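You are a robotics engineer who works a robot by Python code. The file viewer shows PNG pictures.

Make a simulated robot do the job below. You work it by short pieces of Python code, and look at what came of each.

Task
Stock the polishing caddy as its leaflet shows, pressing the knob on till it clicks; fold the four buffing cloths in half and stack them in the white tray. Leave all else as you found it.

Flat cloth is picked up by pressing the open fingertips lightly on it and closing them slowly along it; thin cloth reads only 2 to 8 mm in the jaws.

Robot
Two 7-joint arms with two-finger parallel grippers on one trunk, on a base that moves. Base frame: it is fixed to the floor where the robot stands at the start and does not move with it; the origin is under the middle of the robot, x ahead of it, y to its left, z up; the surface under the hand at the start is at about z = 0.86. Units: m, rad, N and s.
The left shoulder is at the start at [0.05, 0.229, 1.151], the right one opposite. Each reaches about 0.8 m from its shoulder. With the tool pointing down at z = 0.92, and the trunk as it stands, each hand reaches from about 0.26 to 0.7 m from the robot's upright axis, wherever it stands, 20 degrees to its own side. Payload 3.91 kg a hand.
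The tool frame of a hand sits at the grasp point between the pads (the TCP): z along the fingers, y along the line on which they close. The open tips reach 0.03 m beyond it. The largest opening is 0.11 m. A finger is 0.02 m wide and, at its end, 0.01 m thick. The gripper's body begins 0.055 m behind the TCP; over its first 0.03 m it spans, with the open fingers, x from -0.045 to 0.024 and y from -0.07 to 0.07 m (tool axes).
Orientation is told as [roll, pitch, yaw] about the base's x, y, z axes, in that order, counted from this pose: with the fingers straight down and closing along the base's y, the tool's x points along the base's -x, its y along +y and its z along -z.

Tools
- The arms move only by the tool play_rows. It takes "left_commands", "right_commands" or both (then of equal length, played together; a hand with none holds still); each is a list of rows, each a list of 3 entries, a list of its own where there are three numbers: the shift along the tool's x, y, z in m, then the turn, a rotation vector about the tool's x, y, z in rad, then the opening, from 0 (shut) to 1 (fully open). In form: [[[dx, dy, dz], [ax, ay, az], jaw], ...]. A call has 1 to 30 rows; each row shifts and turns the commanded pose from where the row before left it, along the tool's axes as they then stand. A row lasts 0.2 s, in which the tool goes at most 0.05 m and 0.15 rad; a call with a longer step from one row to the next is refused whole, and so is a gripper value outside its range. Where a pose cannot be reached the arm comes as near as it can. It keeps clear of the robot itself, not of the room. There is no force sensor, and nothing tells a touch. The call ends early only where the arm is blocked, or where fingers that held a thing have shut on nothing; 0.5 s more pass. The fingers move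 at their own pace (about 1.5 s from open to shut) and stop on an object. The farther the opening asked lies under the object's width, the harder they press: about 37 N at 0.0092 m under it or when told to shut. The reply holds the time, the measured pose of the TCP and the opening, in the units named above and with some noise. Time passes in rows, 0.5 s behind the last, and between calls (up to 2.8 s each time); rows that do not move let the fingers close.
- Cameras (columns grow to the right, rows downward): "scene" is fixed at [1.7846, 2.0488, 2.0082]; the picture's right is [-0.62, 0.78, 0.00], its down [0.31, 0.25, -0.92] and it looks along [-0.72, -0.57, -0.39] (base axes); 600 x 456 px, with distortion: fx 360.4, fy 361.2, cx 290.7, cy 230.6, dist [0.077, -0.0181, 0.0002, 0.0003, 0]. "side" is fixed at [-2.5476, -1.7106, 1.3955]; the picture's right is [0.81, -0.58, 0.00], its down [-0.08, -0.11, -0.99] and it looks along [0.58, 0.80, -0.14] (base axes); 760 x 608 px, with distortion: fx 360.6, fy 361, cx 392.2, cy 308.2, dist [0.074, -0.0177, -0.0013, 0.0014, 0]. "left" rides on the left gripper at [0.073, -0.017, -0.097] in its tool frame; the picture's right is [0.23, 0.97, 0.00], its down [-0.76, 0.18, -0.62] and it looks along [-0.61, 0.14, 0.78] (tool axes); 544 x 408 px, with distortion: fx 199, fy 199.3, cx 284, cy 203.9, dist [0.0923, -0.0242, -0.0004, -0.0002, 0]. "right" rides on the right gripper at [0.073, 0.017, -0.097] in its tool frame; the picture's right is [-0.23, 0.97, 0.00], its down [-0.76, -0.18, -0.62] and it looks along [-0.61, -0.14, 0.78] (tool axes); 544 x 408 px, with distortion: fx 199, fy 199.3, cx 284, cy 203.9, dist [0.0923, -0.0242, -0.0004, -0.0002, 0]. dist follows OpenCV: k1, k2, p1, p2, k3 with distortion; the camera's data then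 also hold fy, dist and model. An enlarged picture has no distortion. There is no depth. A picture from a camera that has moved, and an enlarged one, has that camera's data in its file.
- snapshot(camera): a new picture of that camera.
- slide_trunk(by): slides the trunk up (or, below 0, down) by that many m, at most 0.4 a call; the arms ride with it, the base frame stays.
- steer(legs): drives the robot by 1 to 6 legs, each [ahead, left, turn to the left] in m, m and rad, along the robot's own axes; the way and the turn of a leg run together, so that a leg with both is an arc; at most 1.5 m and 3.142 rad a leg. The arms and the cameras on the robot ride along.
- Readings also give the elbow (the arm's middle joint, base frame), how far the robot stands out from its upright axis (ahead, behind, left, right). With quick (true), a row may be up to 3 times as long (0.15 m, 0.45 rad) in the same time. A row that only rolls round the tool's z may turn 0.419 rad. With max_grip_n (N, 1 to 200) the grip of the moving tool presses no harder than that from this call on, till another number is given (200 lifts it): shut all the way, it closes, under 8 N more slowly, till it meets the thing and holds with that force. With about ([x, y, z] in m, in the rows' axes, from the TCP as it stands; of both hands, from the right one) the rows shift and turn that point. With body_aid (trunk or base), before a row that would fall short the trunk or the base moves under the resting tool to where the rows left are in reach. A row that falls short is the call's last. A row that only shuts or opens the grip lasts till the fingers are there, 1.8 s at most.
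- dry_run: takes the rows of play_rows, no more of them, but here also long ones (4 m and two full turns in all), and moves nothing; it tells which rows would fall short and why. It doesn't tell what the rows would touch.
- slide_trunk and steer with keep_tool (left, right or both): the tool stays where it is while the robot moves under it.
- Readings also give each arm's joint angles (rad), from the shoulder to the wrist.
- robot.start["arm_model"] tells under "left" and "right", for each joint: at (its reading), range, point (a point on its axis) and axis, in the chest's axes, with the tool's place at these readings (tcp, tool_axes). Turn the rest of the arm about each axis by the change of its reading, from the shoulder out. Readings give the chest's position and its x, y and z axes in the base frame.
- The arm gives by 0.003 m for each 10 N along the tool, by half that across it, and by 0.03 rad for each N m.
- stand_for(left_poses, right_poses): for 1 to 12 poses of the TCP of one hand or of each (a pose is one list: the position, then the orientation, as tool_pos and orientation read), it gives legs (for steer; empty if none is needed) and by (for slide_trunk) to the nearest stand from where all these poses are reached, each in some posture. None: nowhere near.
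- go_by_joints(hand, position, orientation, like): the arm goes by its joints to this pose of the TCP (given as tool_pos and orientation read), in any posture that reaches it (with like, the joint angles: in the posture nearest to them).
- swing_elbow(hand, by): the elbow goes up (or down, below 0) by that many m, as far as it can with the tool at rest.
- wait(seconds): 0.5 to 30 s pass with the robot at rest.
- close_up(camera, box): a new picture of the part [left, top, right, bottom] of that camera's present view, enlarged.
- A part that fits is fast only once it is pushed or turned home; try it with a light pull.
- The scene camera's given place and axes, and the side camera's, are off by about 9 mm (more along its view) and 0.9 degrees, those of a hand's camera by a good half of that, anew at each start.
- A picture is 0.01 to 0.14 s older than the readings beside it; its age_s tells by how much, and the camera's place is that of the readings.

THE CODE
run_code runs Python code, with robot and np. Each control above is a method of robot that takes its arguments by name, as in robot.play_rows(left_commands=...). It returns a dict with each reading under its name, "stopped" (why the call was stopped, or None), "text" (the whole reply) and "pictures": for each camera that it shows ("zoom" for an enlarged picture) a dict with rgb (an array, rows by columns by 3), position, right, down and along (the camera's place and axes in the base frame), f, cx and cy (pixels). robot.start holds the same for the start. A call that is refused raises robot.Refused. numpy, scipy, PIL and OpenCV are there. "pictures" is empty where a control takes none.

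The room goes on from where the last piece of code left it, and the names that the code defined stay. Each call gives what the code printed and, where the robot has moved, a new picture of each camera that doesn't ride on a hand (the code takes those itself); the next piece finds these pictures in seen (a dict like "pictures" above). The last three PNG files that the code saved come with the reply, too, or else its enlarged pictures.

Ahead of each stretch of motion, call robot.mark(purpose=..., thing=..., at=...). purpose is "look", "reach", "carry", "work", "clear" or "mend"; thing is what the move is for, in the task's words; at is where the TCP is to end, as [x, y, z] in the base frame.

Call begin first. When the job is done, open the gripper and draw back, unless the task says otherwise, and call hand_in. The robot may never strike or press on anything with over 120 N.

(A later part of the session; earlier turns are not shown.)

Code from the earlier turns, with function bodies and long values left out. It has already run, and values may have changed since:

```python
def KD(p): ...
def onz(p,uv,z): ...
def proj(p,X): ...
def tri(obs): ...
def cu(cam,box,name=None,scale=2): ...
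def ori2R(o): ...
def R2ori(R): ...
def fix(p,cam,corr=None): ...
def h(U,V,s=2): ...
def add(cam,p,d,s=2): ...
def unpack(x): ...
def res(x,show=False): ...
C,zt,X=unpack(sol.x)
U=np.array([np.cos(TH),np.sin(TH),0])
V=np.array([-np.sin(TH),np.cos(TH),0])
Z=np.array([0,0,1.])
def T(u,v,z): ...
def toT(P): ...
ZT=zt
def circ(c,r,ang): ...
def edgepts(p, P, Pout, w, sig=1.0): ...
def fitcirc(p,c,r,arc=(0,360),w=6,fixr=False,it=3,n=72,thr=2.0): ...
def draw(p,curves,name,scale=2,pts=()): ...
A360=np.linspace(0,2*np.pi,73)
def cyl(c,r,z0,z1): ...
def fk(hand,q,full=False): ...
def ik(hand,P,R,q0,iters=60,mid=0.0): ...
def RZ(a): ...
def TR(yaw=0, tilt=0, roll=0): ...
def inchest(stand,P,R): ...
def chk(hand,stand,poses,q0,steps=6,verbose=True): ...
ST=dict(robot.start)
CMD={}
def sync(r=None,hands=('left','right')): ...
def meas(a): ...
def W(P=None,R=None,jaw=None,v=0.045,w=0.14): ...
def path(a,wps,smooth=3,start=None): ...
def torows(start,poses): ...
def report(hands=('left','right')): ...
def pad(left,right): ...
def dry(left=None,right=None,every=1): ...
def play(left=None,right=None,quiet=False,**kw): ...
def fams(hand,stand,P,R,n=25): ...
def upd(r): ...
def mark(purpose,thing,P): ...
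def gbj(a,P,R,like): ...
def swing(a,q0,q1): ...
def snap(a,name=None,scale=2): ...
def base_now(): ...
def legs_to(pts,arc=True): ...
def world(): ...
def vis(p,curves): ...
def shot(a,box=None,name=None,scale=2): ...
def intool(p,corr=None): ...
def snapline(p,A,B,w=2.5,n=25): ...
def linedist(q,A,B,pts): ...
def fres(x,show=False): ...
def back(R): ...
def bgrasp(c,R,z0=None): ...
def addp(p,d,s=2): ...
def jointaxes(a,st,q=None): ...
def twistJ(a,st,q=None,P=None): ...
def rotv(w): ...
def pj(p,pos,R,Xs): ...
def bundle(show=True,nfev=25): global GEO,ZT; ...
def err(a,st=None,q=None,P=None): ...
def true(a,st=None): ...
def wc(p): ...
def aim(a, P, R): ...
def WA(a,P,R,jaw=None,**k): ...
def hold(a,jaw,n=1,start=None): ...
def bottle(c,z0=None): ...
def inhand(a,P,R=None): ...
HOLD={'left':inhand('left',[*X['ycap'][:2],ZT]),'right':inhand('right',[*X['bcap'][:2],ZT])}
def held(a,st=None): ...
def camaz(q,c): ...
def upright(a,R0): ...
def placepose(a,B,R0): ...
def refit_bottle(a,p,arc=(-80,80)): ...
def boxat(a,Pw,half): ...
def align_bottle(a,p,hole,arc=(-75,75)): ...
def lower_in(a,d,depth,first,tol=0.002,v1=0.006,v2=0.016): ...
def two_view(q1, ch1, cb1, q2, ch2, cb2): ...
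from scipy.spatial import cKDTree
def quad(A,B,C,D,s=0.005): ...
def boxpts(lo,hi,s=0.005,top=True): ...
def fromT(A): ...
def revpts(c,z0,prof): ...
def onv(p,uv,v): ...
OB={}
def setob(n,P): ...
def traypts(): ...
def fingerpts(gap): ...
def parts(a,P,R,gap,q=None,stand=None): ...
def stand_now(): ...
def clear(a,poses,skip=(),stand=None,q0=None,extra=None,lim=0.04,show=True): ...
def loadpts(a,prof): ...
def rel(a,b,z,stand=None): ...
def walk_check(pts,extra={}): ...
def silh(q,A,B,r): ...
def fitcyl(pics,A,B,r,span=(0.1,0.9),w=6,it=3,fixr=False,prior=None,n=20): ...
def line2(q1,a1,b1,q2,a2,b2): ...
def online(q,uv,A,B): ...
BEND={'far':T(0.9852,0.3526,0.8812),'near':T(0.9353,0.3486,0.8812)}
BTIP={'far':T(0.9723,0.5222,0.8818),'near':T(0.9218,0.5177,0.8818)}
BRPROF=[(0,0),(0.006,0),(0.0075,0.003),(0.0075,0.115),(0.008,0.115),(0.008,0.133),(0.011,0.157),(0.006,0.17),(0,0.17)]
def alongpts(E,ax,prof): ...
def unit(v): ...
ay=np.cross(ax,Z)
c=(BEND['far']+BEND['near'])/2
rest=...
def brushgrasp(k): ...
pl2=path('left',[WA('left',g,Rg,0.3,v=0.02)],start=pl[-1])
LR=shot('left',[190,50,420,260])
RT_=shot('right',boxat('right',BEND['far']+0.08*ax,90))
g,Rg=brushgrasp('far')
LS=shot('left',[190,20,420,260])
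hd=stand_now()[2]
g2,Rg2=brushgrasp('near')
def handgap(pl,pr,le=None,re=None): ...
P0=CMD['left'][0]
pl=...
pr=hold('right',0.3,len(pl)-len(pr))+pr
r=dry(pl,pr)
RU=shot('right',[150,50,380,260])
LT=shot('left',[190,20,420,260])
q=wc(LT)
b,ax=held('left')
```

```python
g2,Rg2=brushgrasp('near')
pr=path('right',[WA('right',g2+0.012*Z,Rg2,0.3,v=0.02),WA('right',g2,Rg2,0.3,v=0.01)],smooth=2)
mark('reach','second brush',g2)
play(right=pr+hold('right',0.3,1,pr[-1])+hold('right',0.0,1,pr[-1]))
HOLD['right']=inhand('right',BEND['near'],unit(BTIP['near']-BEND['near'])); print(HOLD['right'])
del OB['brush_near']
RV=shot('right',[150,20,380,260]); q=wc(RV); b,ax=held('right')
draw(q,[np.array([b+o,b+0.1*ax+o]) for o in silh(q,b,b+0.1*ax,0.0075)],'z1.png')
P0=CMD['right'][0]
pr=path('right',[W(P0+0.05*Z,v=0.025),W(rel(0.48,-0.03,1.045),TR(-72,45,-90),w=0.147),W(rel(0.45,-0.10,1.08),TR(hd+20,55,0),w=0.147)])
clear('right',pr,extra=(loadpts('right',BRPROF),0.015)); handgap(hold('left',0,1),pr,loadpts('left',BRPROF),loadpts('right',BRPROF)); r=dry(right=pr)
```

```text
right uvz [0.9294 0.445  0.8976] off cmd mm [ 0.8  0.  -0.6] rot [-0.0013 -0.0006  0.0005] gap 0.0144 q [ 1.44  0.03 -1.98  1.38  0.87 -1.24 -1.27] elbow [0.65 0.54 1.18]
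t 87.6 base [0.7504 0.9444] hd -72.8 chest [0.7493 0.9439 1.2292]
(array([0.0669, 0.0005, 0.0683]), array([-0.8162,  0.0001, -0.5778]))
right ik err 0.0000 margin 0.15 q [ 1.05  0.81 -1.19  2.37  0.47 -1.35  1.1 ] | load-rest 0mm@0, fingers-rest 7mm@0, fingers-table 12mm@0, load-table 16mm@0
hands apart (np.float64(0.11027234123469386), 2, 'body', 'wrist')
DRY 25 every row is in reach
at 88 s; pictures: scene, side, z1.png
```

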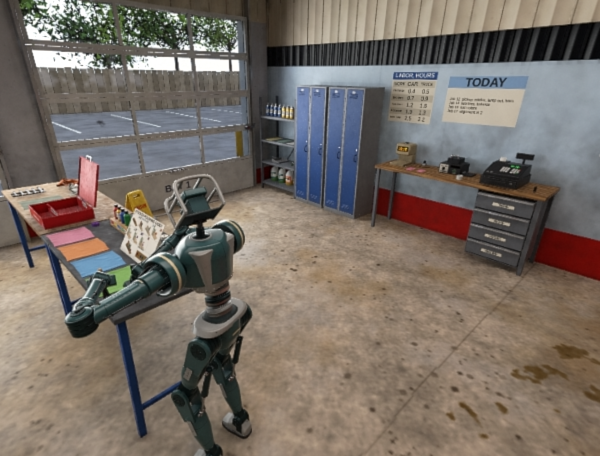

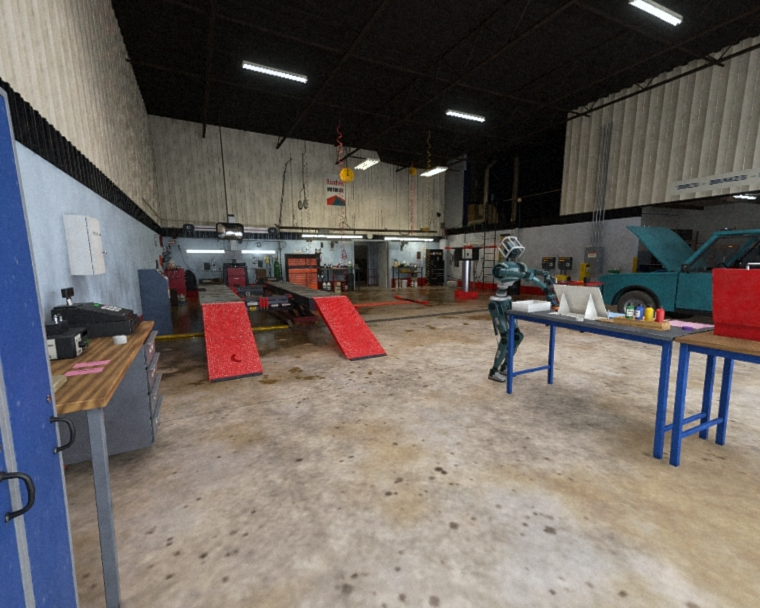

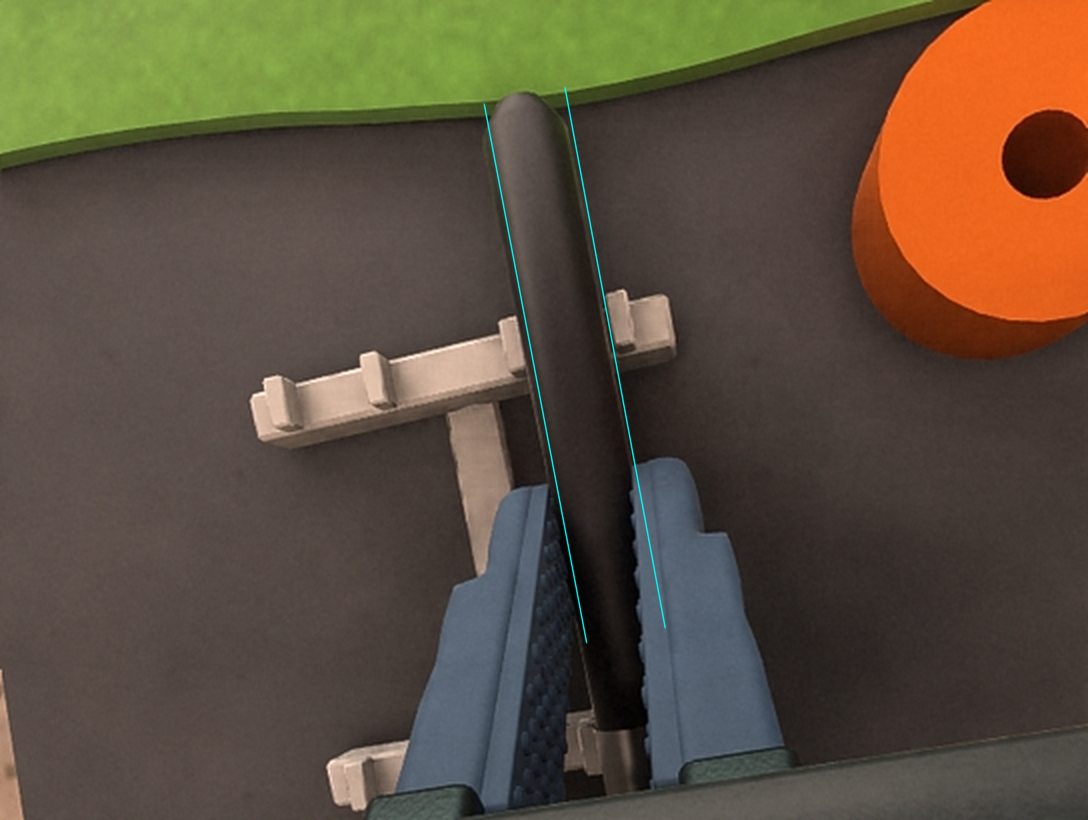

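```python
pr=path('right',[W(P0+0.05*Z,v=0.025),W(rel(0.48,-0.05,1.045),TR(-72,45,-90),w=0.147),W(rel(0.45,-0.14,1.08),TR(hd+20,55,0),w=0.147)])
r=dry(right=pr); assert 'every row' in r['text']
mark('carry','second brush',T(0.55,-0.40,0.97))
play(right=pr)
EX={a:loadpts(a,BRPROF) for a in ('left','right')}
lg=walk_check([(0.42,0.98,-55),(0.02,0.55,0),(0.04,-0.38,0)],EX)
LU=shot('left',None,'z1.png'); RW=shot('right',None,'z2.png')
```

```text
DRY 25 every row is in reach
right uvz [0.7512 0.4727 1.0799] off cmd mm [ 0.6  0.1 -0.1] rot [-0.0009  0.0044 -0.0015] gap 0.0146 q [ 1.04  0.98 -1.16  2.4   0.52 -1.23  1.06] elbow [0.36 0.6  1.14]
t 92.8 base [0.7504 0.9444] hd -72.8 chest [0.7493 0.9439 1.2296]
legs [[-0.179, -0.281, 0.306], [-0.162, -0.588, 0.96], [0.02, -0.93, 0.0]] axis-table 0.32 axis-leg 0.37
left load-tray 47mm@36
right load-tray 47mm@30, load-blue 54mm@44, load-green 55mm@43, fingers-blue 70mm@44, fingers-green 71mm@43, load-yellow 76mm@44, load-caddy 76mm@44, fingers-yellow 82mm@44
at 93 s; pictures: scene, side, z1.png, z2.png
```

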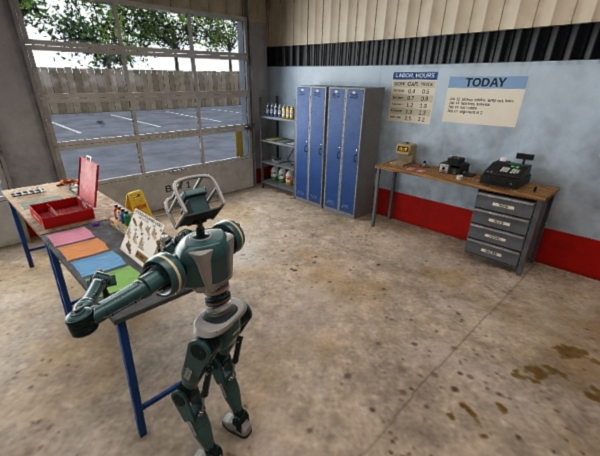

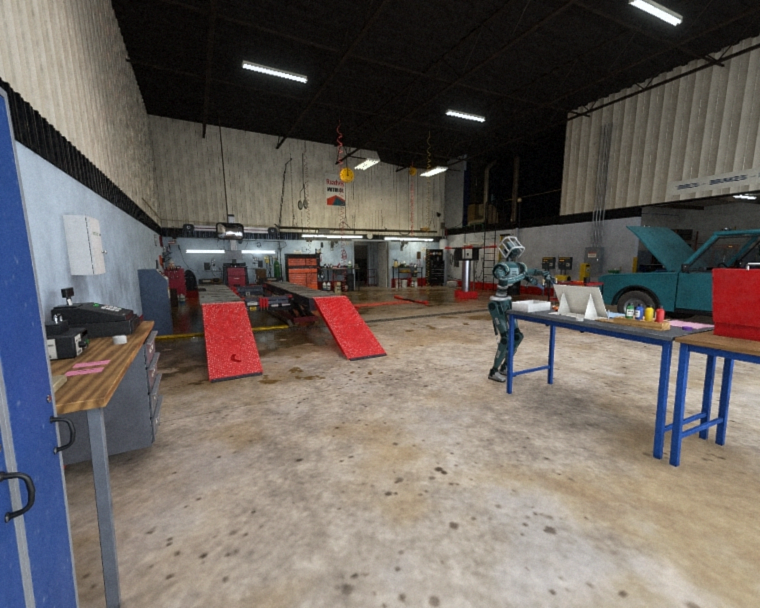

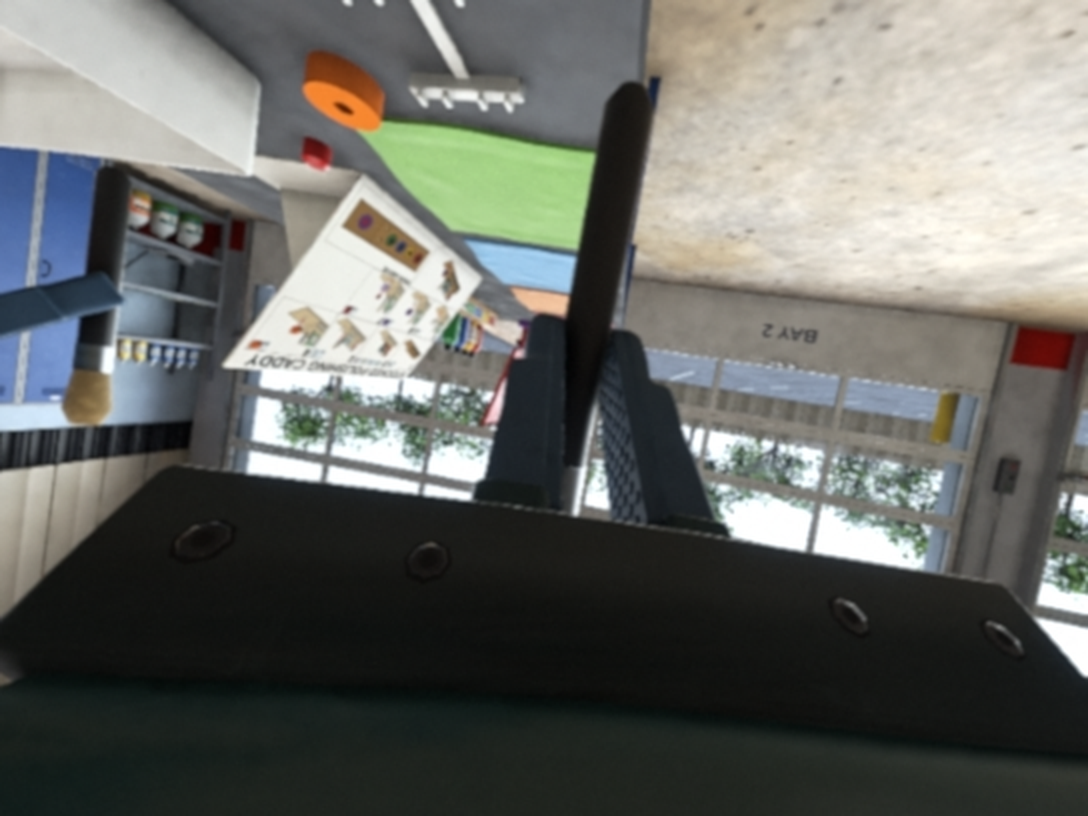

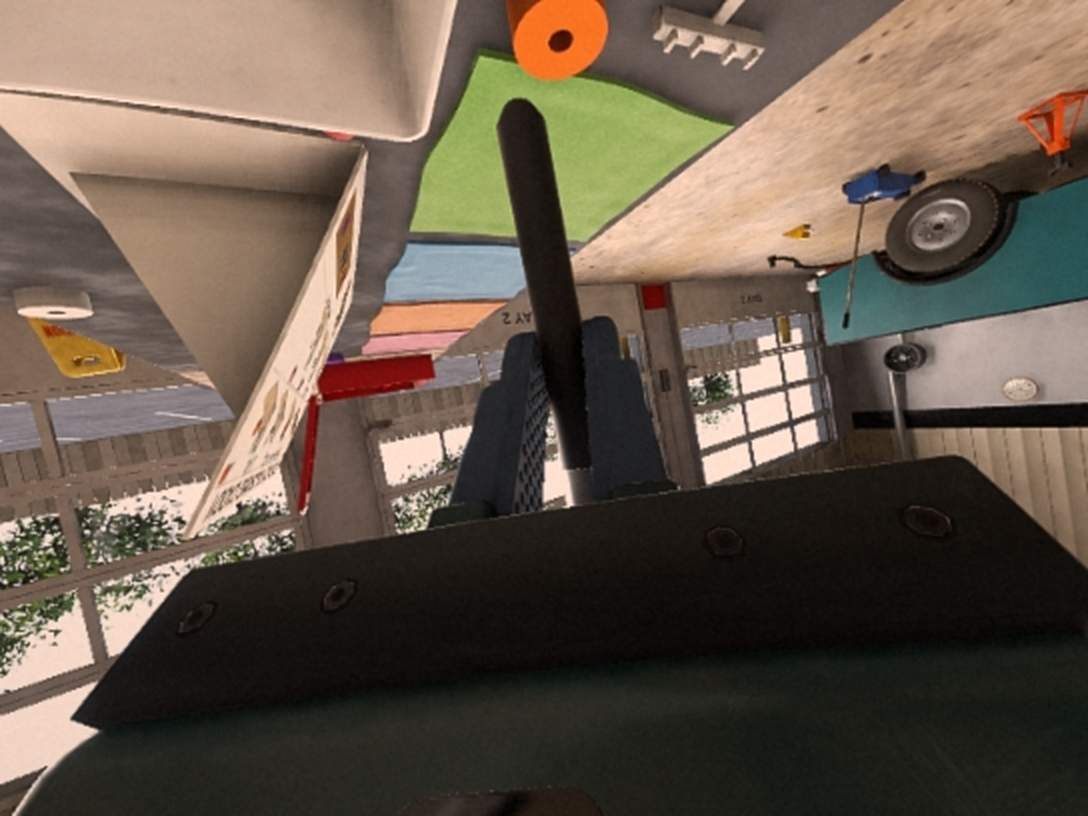

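```python
def brushcurves(q,a,st=None):
    b,ax=held(a,st); return [np.array([b+o,b+0.115*ax+o]) for o in silh(q,b,b+0.1*ax,0.0075)]+[alongpts(b+s*ax,ax,[(0.0075,0),(0.0075,0)])[:37] for s in (0.003,0.115)]
LV=shot('left',[0,70,130,225]); q=wc(LV); draw(q,brushcurves(q,'right'),'z1.png')
RX=shot('right',[215,35,315,110]); q=wc(RX); draw(q,brushcurves(q,'right'),'z2.png')
mark('carry','brushes',T(0.60,-0.39,0.97))
r=upd(robot.steer(legs=lg[:2])); report(())
lg=walk_check([(0.04,-0.38,0)],EX)
r=upd(robot.steer(legs=lg)); report()
RY=shot('right',None,'z3.png')
```

```text
t 101.2 base [0.0304 0.5412] hd 1.0 chest [0.03   0.5394 1.2295]
legs [[0.003, -0.919, -0.014]] axis-table 0.36 axis-leg 0.41
left load-tray 47mm@6
right load-tray 47mm@0, load-green 54mm@13, load-blue 54mm@14, fingers-blue 69mm@14, fingers-green 69mm@13, load-caddy 76mm@14, load-yellow 76mm@14, fingers-yellow 83mm@14
left uvz [ 0.4812 -0.1559  1.0795] off cmd mm [0. 0. 0.] rot [0. 0. 0.] gap 0.0144 q [ 0.81  1.42 -0.94  2.34  0.98 -0.67  0.53] elbow [0.14 0.15 1.2 ]
right uvz [ 0.4922 -0.5262  1.0794] off cmd mm [0. 0. 0.] rot [0. 0. 0.] gap 0.0146 q [ 1.03  0.98 -1.16  2.4   0.52 -1.22  1.06] elbow [ 0.26 -0.86  1.14]
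t 109.5 base [ 0.0418 -0.3874] hd 0.2 chest [ 0.0418 -0.3881  1.2295]
at 110 s; pictures: scene, side, z1.png, z2.png, z3.png
```

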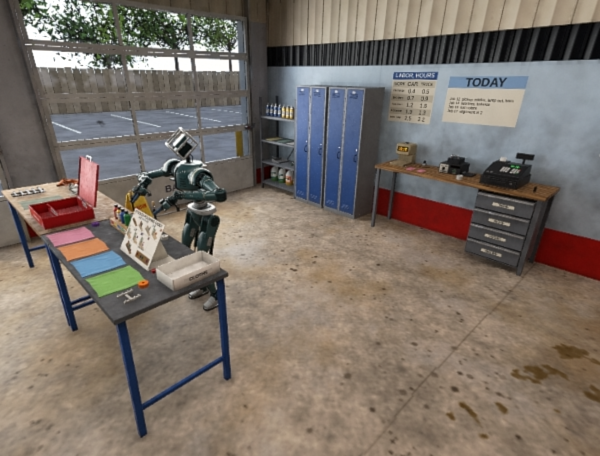

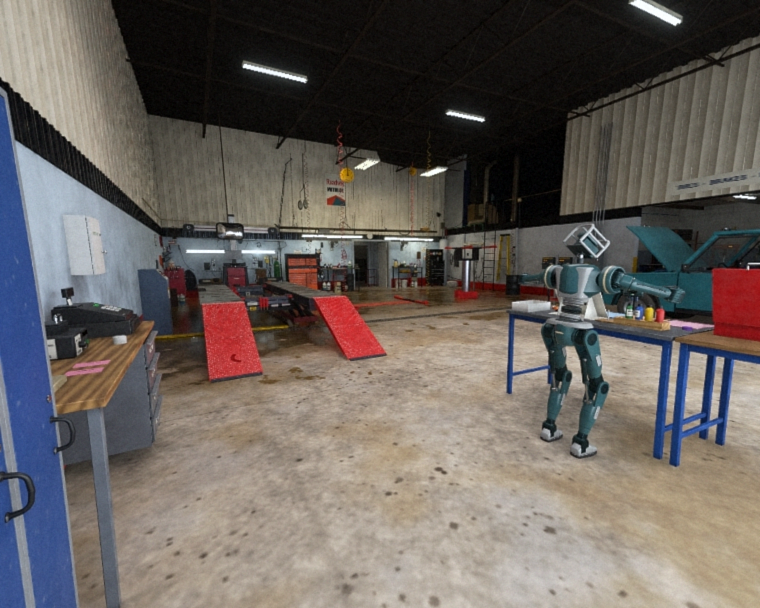

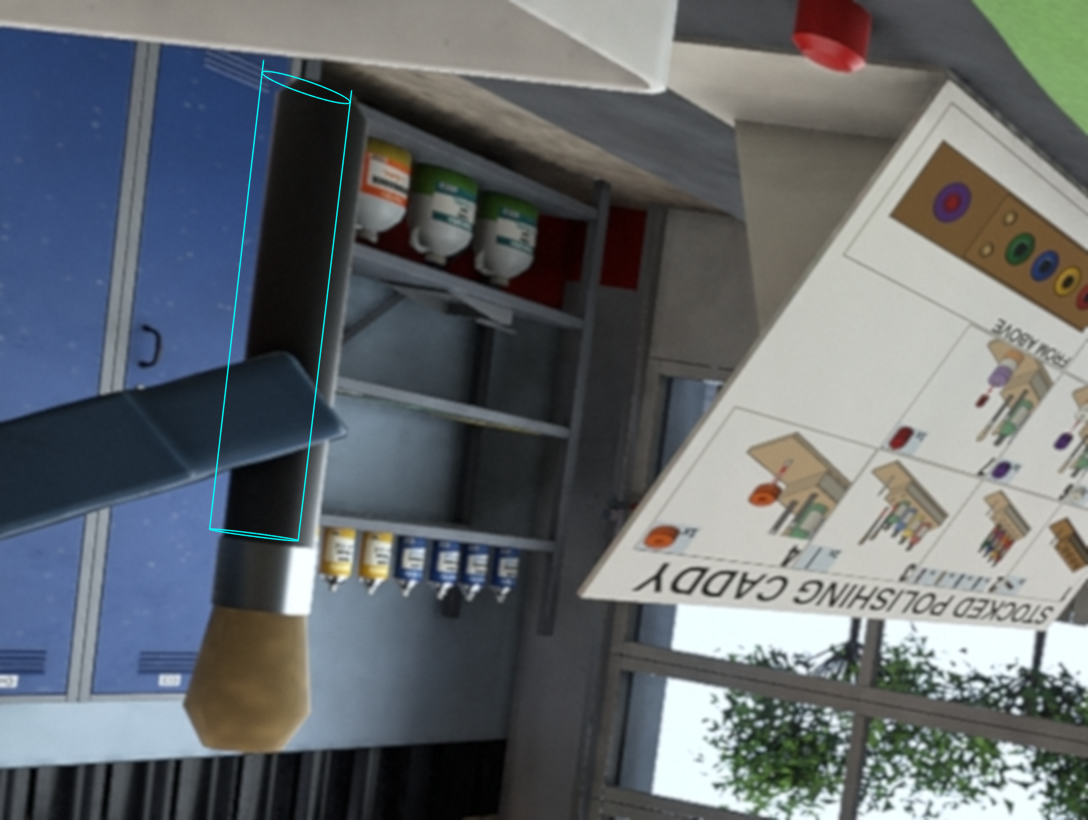

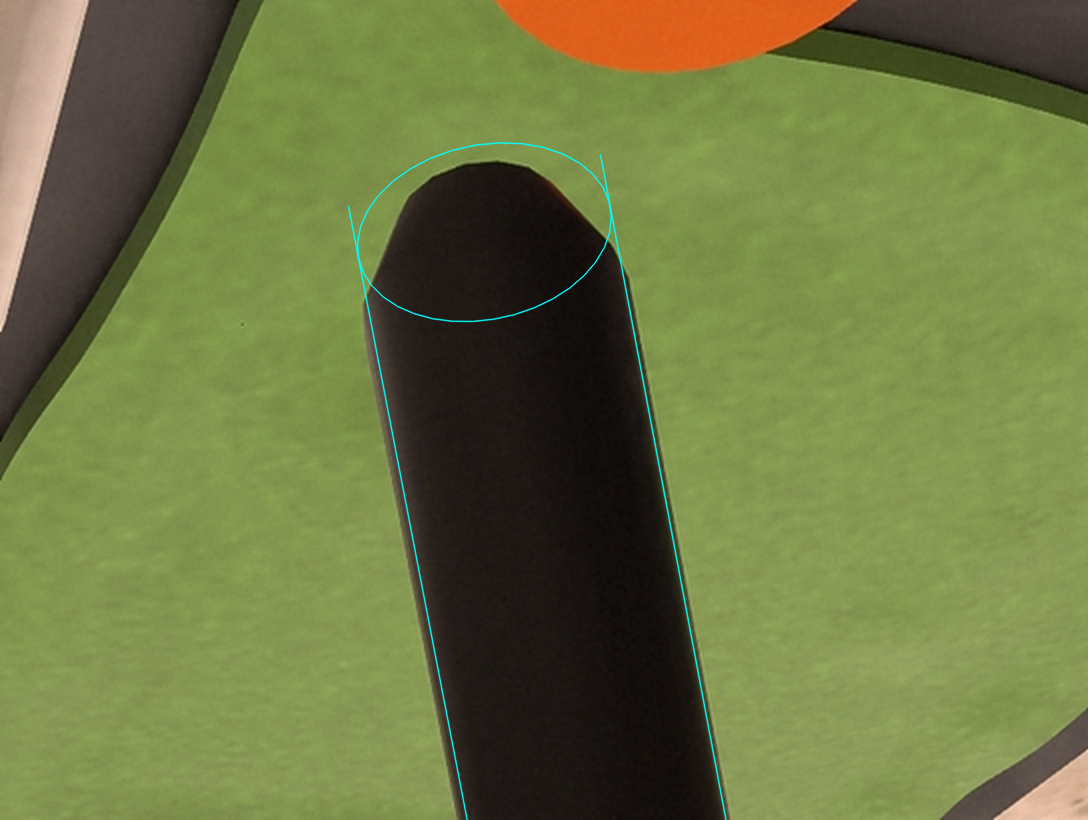

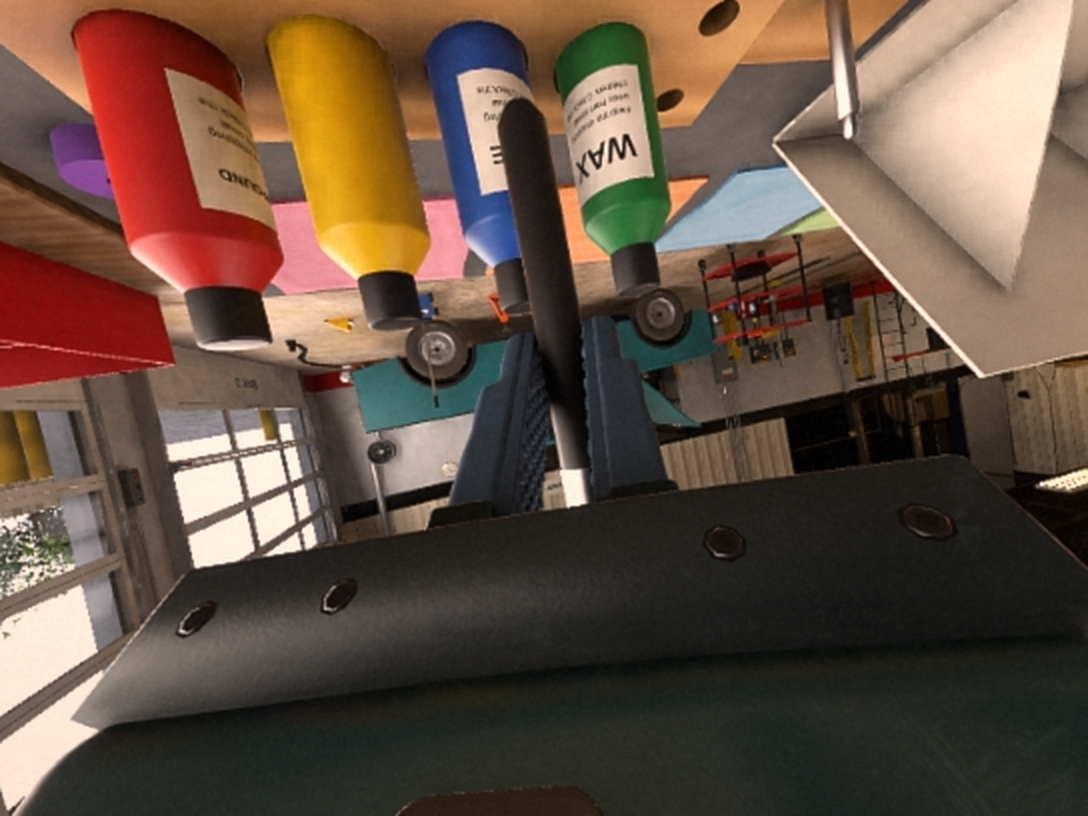

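```python
q=wc(RX); b,ax=held('right',RX['st'])
print('taper ends at',[(online(q,uv,b,b+0.1*ax)-b)@ax for uv in ((497,287),)])
def ring(c,ax,r): return alongpts(c,ax,[(r,0),(r,0)])[:37]
for s0,r0 in ((0.001,0.005),(0.002,0.005),(0.003,0.005)):
    uv=(proj(q,ring(b+s0*ax,ax,r0))+.5)*2-.5; print(s0,uv[np.argmin(uv[:,1])],uv[:,0].min(),uv[:,0].max())
draw(q,[ring(b+0.0015*ax,ax,0.005),ring(b+0.007*ax,ax,0.008)],'z1.png')
LW=shot('left',[265,30,365,105]); q=wc(LW); b,ax=held('left'); draw(q,[ring(b+0.0015*ax,ax,0.005),ring(b+0.007*ax,ax,0.008)]+[np.array([b+o,b+0.115*ax+o]) for o in silh(q,b,b+0.1*ax,0.008)],'z2.png')
for yaw in (-30,-38,-45):
    P,R=placepose('left',X['h_b2']+0.005*Z,TR(yaw,55))
    pl=path('left',[W(T(0.52,-0.31,1.06),R),W(P+0.025*Z+0.012*back(R)),W(P,v=0.02),W(P-0.045*Z,v=0.02),W(jaw=0.23),W(P-0.045*Z+0.03*back(R)+0.02*Z,v=0.01)],smooth=2)
    clear('left',pl,extra=(EX['left'],0.016),skip=[]); handgap(pl,hold('right',0,1),EX['left'],EX['right'])
```

```text
taper ends at [np.float64(0.005943585525842106)]
0.001 [486.8463 139.0953] 393.27695974018707 562.3376455922369
0.002 [490.2763 157.0814] 396.6350381363796 565.6097136786748
0.003 [493.704  175.0559] 399.9909828997911 568.8797230871401
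left ik err 0.0000 margin 0.17 q [ 0.86  0.49 -1.15  1.85  0.36 -1.01  0.78] | load-caddy 0mm@8, fingers-green 8mm@11, load-table 17mm@11, load-green 25mm@10, body-caddy 28mm@11, fingers-caddy 31mm@11, body-green 37mm@10
hands apart (np.float64(0.07720417253800867), 7, 'body', 'fingers')
left ik err 0.0000 margin 0.18 q [ 0.87  0.54 -1.13  1.83  0.53 -0.88  0.58] | load-caddy 0mm@8, fingers-green 8mm@11, load-table 17mm@11, load-green 25mm@10, body-caddy 29mm@11, fingers-caddy 31mm@11
hands apart (np.float64(0.08821267475221704), 7, 'body', 'fingers')
left ik err 0.0000 margin 0.18 q [ 0.89  0.58 -1.13  1.78  0.73 -0.78  0.36] | load-caddy 1mm@8, fingers-green 8mm@11, load-table 17mm@11, load-green 25mm@10, fingers-caddy 31mm@11, body-caddy 31mm@11
hands apart (np.float64(0.09854891233549037), 8, 'body', 'fingers')
at 110 s; pictures: z1.png, z2.png
```

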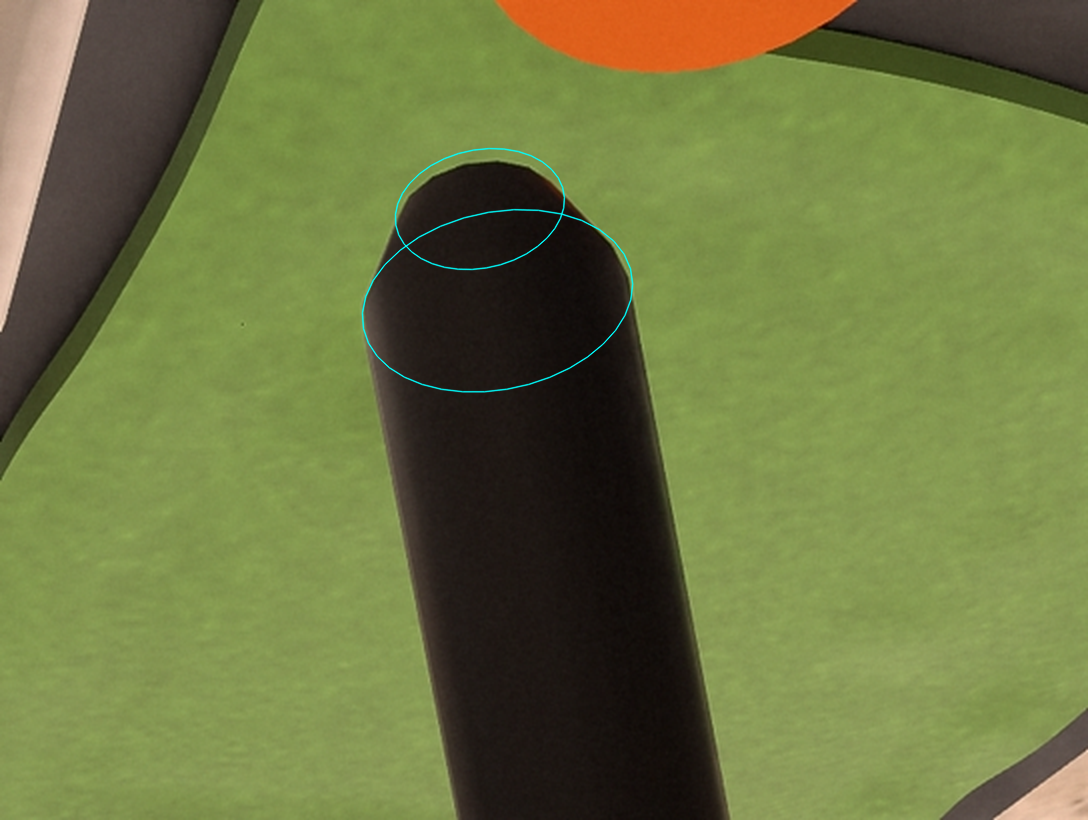

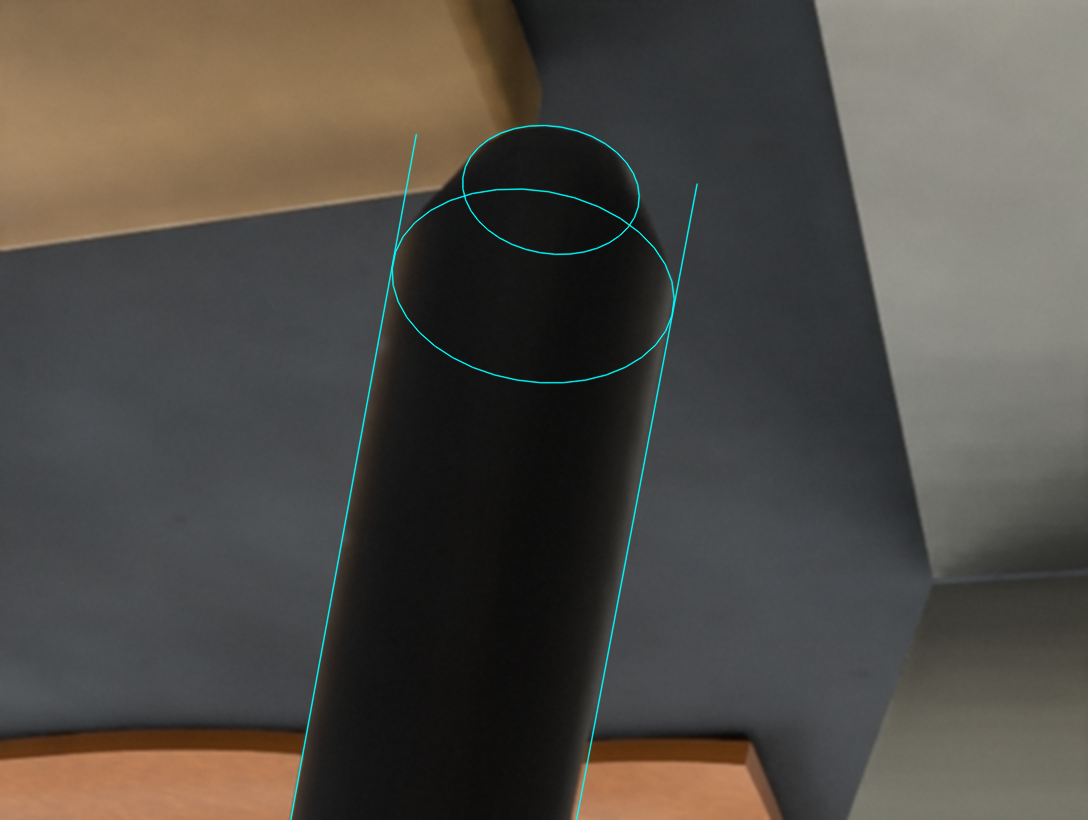

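```python
HOLD['left']=(HOLD['left'][0]+0.0015*HOLD['left'][1],HOLD['left'][1]); HOLD['right']=(HOLD['right'][0]+0.0022*HOLD['right'][1],HOLD['right'][1])
P,R=placepose('left',X['h_b2']+0.006*Z,TR(-40,55))
pl=path('left',[W(T(0.525,-0.31,1.065),R),WA('left',P+0.022*Z+0.012*back(R),R),WA('left',P,R,v=0.02)])
clear('left',pl[:-3],extra=(EX['left'],0.016)); r=dry(pl); assert 'every row' in r['text']
mark('carry','first brush',P-0.045*Z)
play(pl)
def brushview(cam,a,hole,half,name):
    p=shot(cam,boxat(cam,X[hole]+0.004*Z,half)); q=wc(p); b,ax=held(a)
    draw(q,[circ(X[hole],0.009,A360),ring(b,ax,0.005),ring(b+0.005*ax,ax,0.008)],name); return p
LX=brushview('left','left','h_b2',45,'z1.png'); RZ1=brushview('right','left','h_b2',45,'z2.png')
```

```text
left ik err 0.0000 margin 0.18 q [ 0.97  0.51 -1.12  1.8   0.67 -0.91  0.51] | load-caddy 19mm@7, fingers-green 21mm@7, load-green 27mm@7
DRY 11 every row is in reach
left uvz [ 0.6015 -0.387   1.0148] off cmd mm [ 0.1 -0.1  0.1] rot [ 0.0014 -0.0036 -0.0007] gap 0.0144 q [ 0.96  0.48 -1.13  1.73  0.66 -0.88  0.49] elbow [ 0.33 -0.03  1.07]
t 112.0 base [ 0.0417 -0.3874] hd 0.2 chest [ 0.0416 -0.3882  1.2299]
at 112 s; pictures: scene, side, z1.png, z2.png
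```

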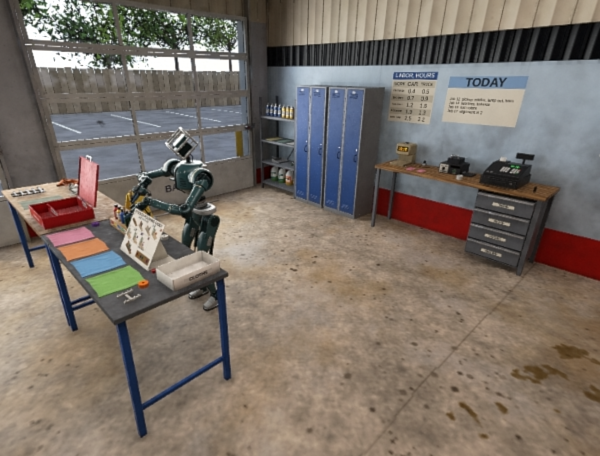

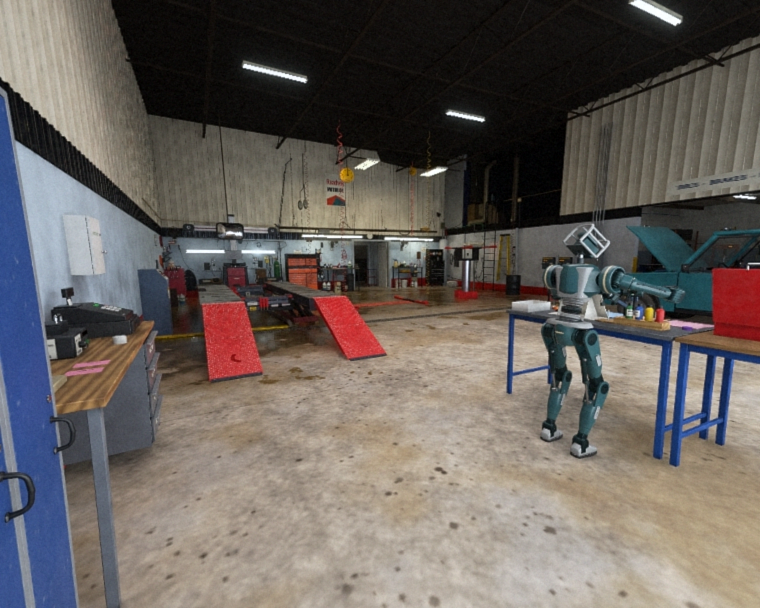

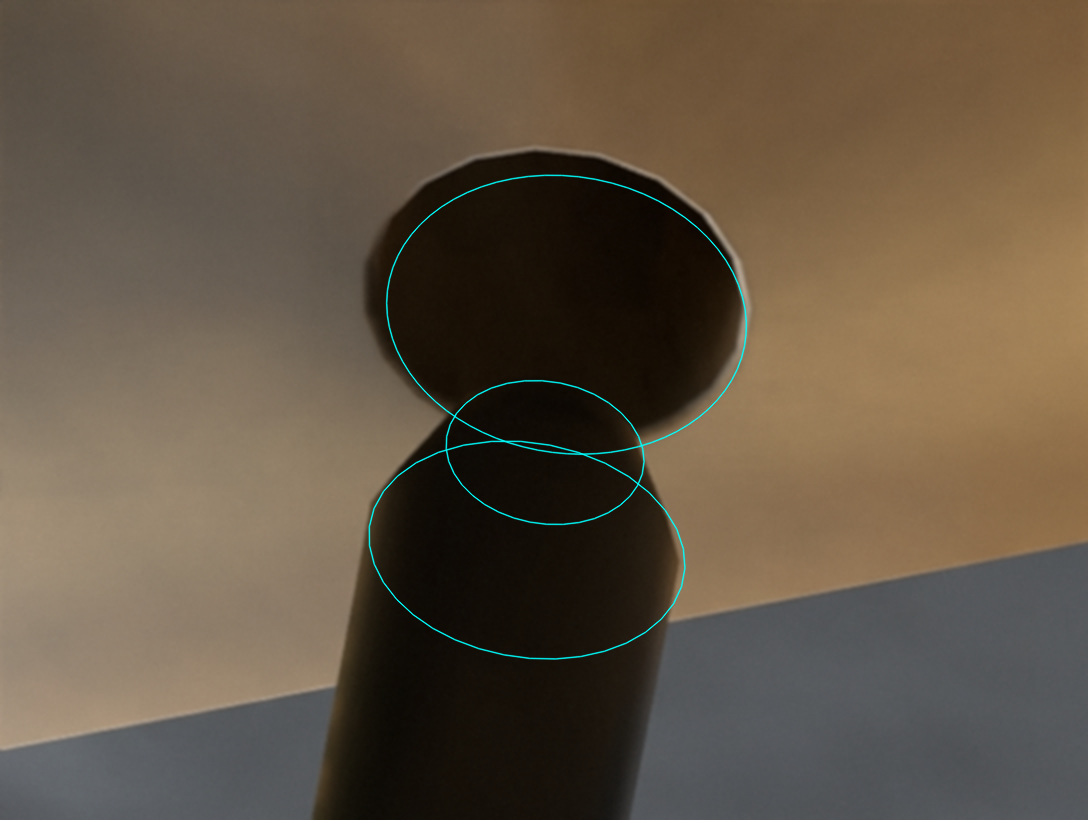

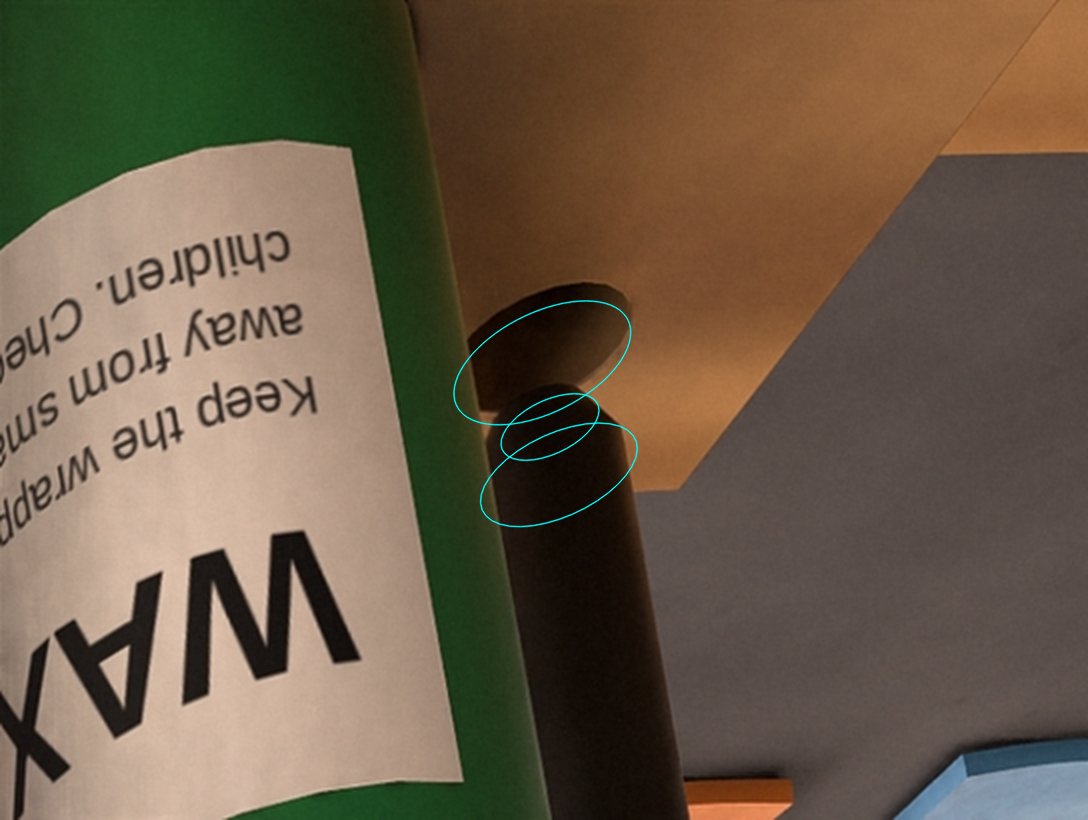

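```python
def offs(p,Pm,duv):
    q=wc(p); uv=proj(q,Pm)[0]+np.array(duv)/2.; return onz(q,uv,Pm[2])
b=held('left')[0]; H=X['h_b2']
d,dz=two_view(wc(LX),offs(LX,H,(-11,-17)),offs(LX,b,(-1,0)),wc(RZ1),offs(RZ1,H,(3,-17)),offs(RZ1,b,(0,-10))); print(toT(d)*1000,dz*1000)
dep=b[2]+dz-(H[2]-0.0397)+(CMD['left'][0]-meas('left')[0])[2]
mark('carry','first brush',CMD['left'][0]-dep*Z)
ok=lower_in('left',d,dep,0.017); print(ok,toT(held('left')[0]))
LY=shot('left',[150,20,440,240],'z1.png'); RZ2=shot('right',boxat('right',X['h_b2']+0.06*Z,110),'z2.png')
```

```text
[-1.4486 -0.0489  0.    ] 0.03374716667562736
left uvz [ 0.6    -0.387   0.9975] off cmd mm [ 0.1 -0.  -0.2] rot [ 0.0006 -0.0028 -0.0024] gap 0.0144 q [ 0.93  0.48 -1.14  1.72  0.63 -0.84  0.49] elbow [ 0.32 -0.03  1.07]
t 113.1 base [ 0.0417 -0.3874] hd 0.2 chest [ 0.0417 -0.3882  1.2299]
left uvz [ 0.5997 -0.3876  0.9696] off cmd mm [-0.2 -0.7  0.6] rot [-0.0001 -0.0036 -0.0014] gap 0.0144 q [ 0.88  0.46 -1.15  1.68  0.58 -0.79  0.49] elbow [ 0.32 -0.04  1.05]
t 114.1 base [ 0.0417 -0.3874] hd 0.2 chest [ 0.0417 -0.3882  1.23  ]
True [ 0.6152 -0.3984  0.8744]
at 114 s; pictures: scene, side, z1.png, z2.png
```

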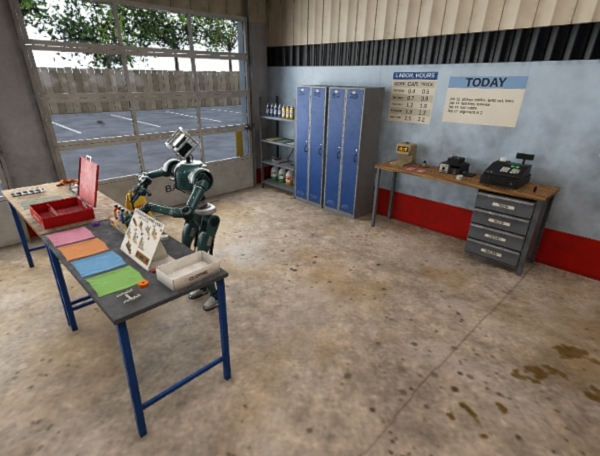

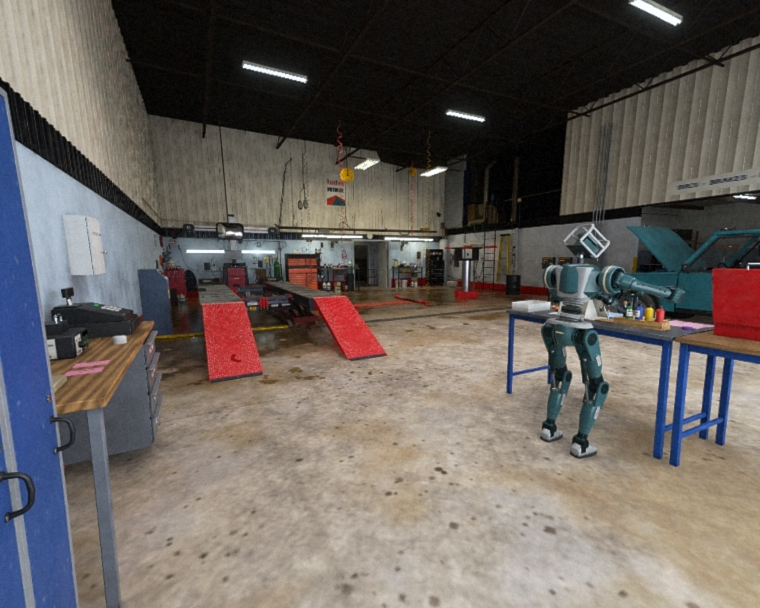

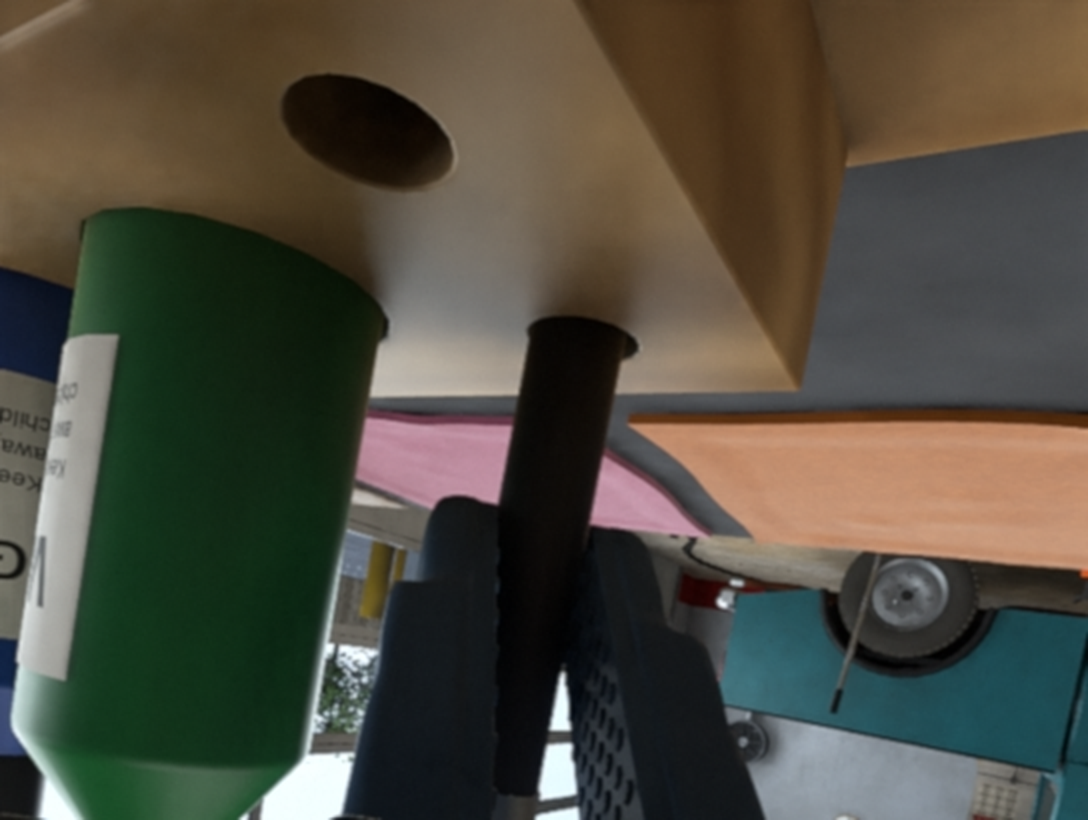

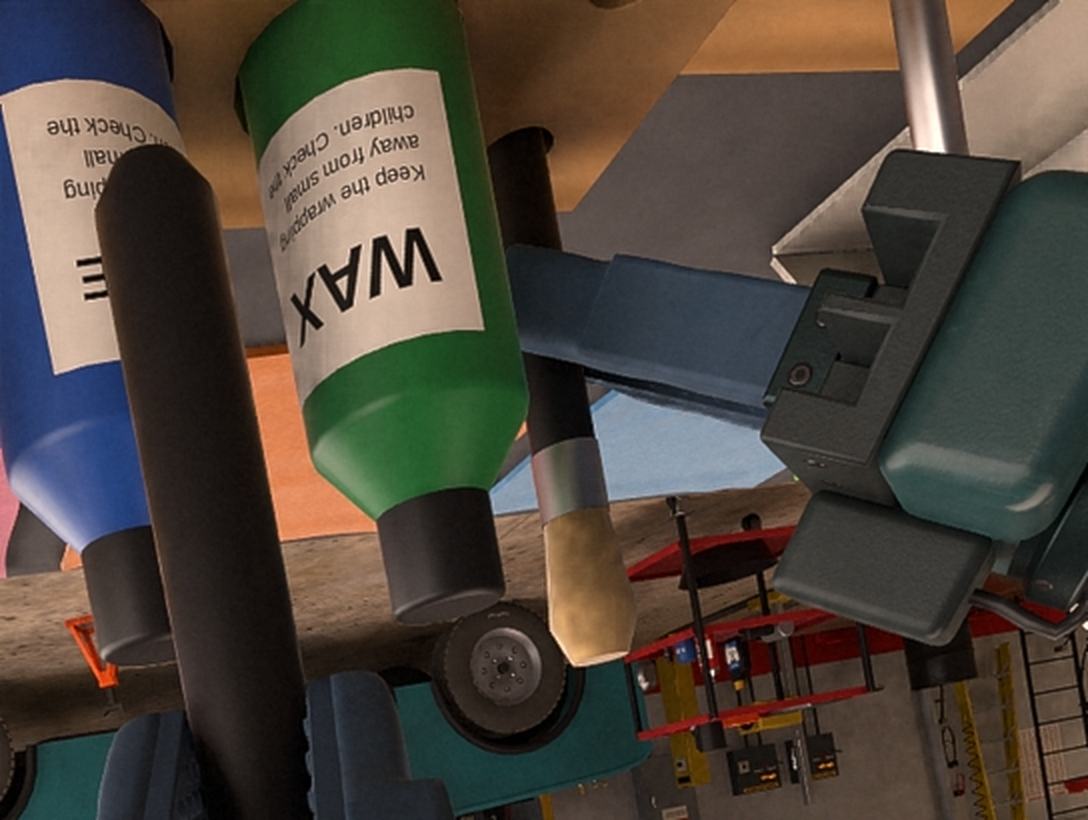

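```python
setob('brush2',revpts(X['h_b2'],0.874,BRPROF))
P0,R0_,_=CMD['left']
pl0=hold('left',0.23,1)
pl1=path('left',[W(P0+0.035*back(R0_)+0.012*Z,jaw=0.23,v=0.025),W(P0+0.08*back(R0_)+0.05*Z,jaw=0.4),W(rel(0.41,0.2,1.06),TR(-15,25),0.7)],start=pl0[-1])
P,R=placepose('right',X['h_b1']+T(-0.0007,0,0.006),TR(18,55))
pr=path('right',[W(T(0.505,-0.435,1.055),R),WA('right',P+0.018*Z+0.012*back(R),R,v=0.035),WA('right',P,R,v=0.02)])
clear('left',pl0+pl1); clear('right',pr+path('right',[W(pr[-1][0]-0.045*Z),W(jaw=0.23)],start=pr[-1]),extra=(EX['right'],0.016))
k=4; handgap(pl1[k:],hold('right',0,1)+pr,None,EX['right']); r=dry(pl0+pl1,hold('right',0,k+2)+pr); assert 'every row' in r['text']
mark('clear','first brush',pl1[-1][0])
play(pl0+pl1[:k],quiet=True)
mark('carry','second brush',P-0.045*Z)
play(pl1[k:],hold('right',0,1)+pr)
RZ3=brushview('right','right','h_b1',45,'z1.png'); LZ=brushview('left','right','h_b1',45,'z2.png')
```

```text
left ik err 0.0000 margin 0.20 q [ 1.08  1.02 -1.01  2.31  1.12 -1.56  0.89] | fingers-brush2 2mm@0, fingers-green 5mm@0, body-caddy 28mm@1, fingers-caddy 28mm@0, body-brush2 29mm@0
right ik err 0.0000 margin 0.13 q [ 0.93  0.48 -1.37  1.93  0.14 -1.21  1.19] | load-caddy 1mm@12, fingers-green 7mm@10, load-table 13mm@12, load-green 24mm@11, fingers-caddy 27mm@12, fingers-brush2 30mm@7, load-brush2 31mm@12, body-green 40mm@12
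hands apart (np.float64(0.11458602850551901), 8, 'fingers', 'body')
DRY 14 every row is in reach
left uvz [ 0.4511 -0.1873  1.0605] off cmd mm [-0.  -0.4  0.5] rot [ 0.002  -0.0064  0.0034] gap 0.0774 q [ 1.03  1.   -0.95  2.31  1.1  -1.6   0.88] elbow [0.25 0.09 1.15]
right uvz [ 0.5474 -0.4047  1.012 ] off cmd mm [-0.4  0.3 -0.1] rot [-0.0021  0.0008  0.0045] gap 0.0146 q [ 1.    0.48 -1.32  1.99  0.25 -1.29  1.15] elbow [ 0.33 -0.74  1.08]
t 118.2 base [ 0.0417 -0.3874] hd 0.2 chest [ 0.0415 -0.3883  1.2294]
at 118 s; pictures: scene, side, z1.png, z2.png
```

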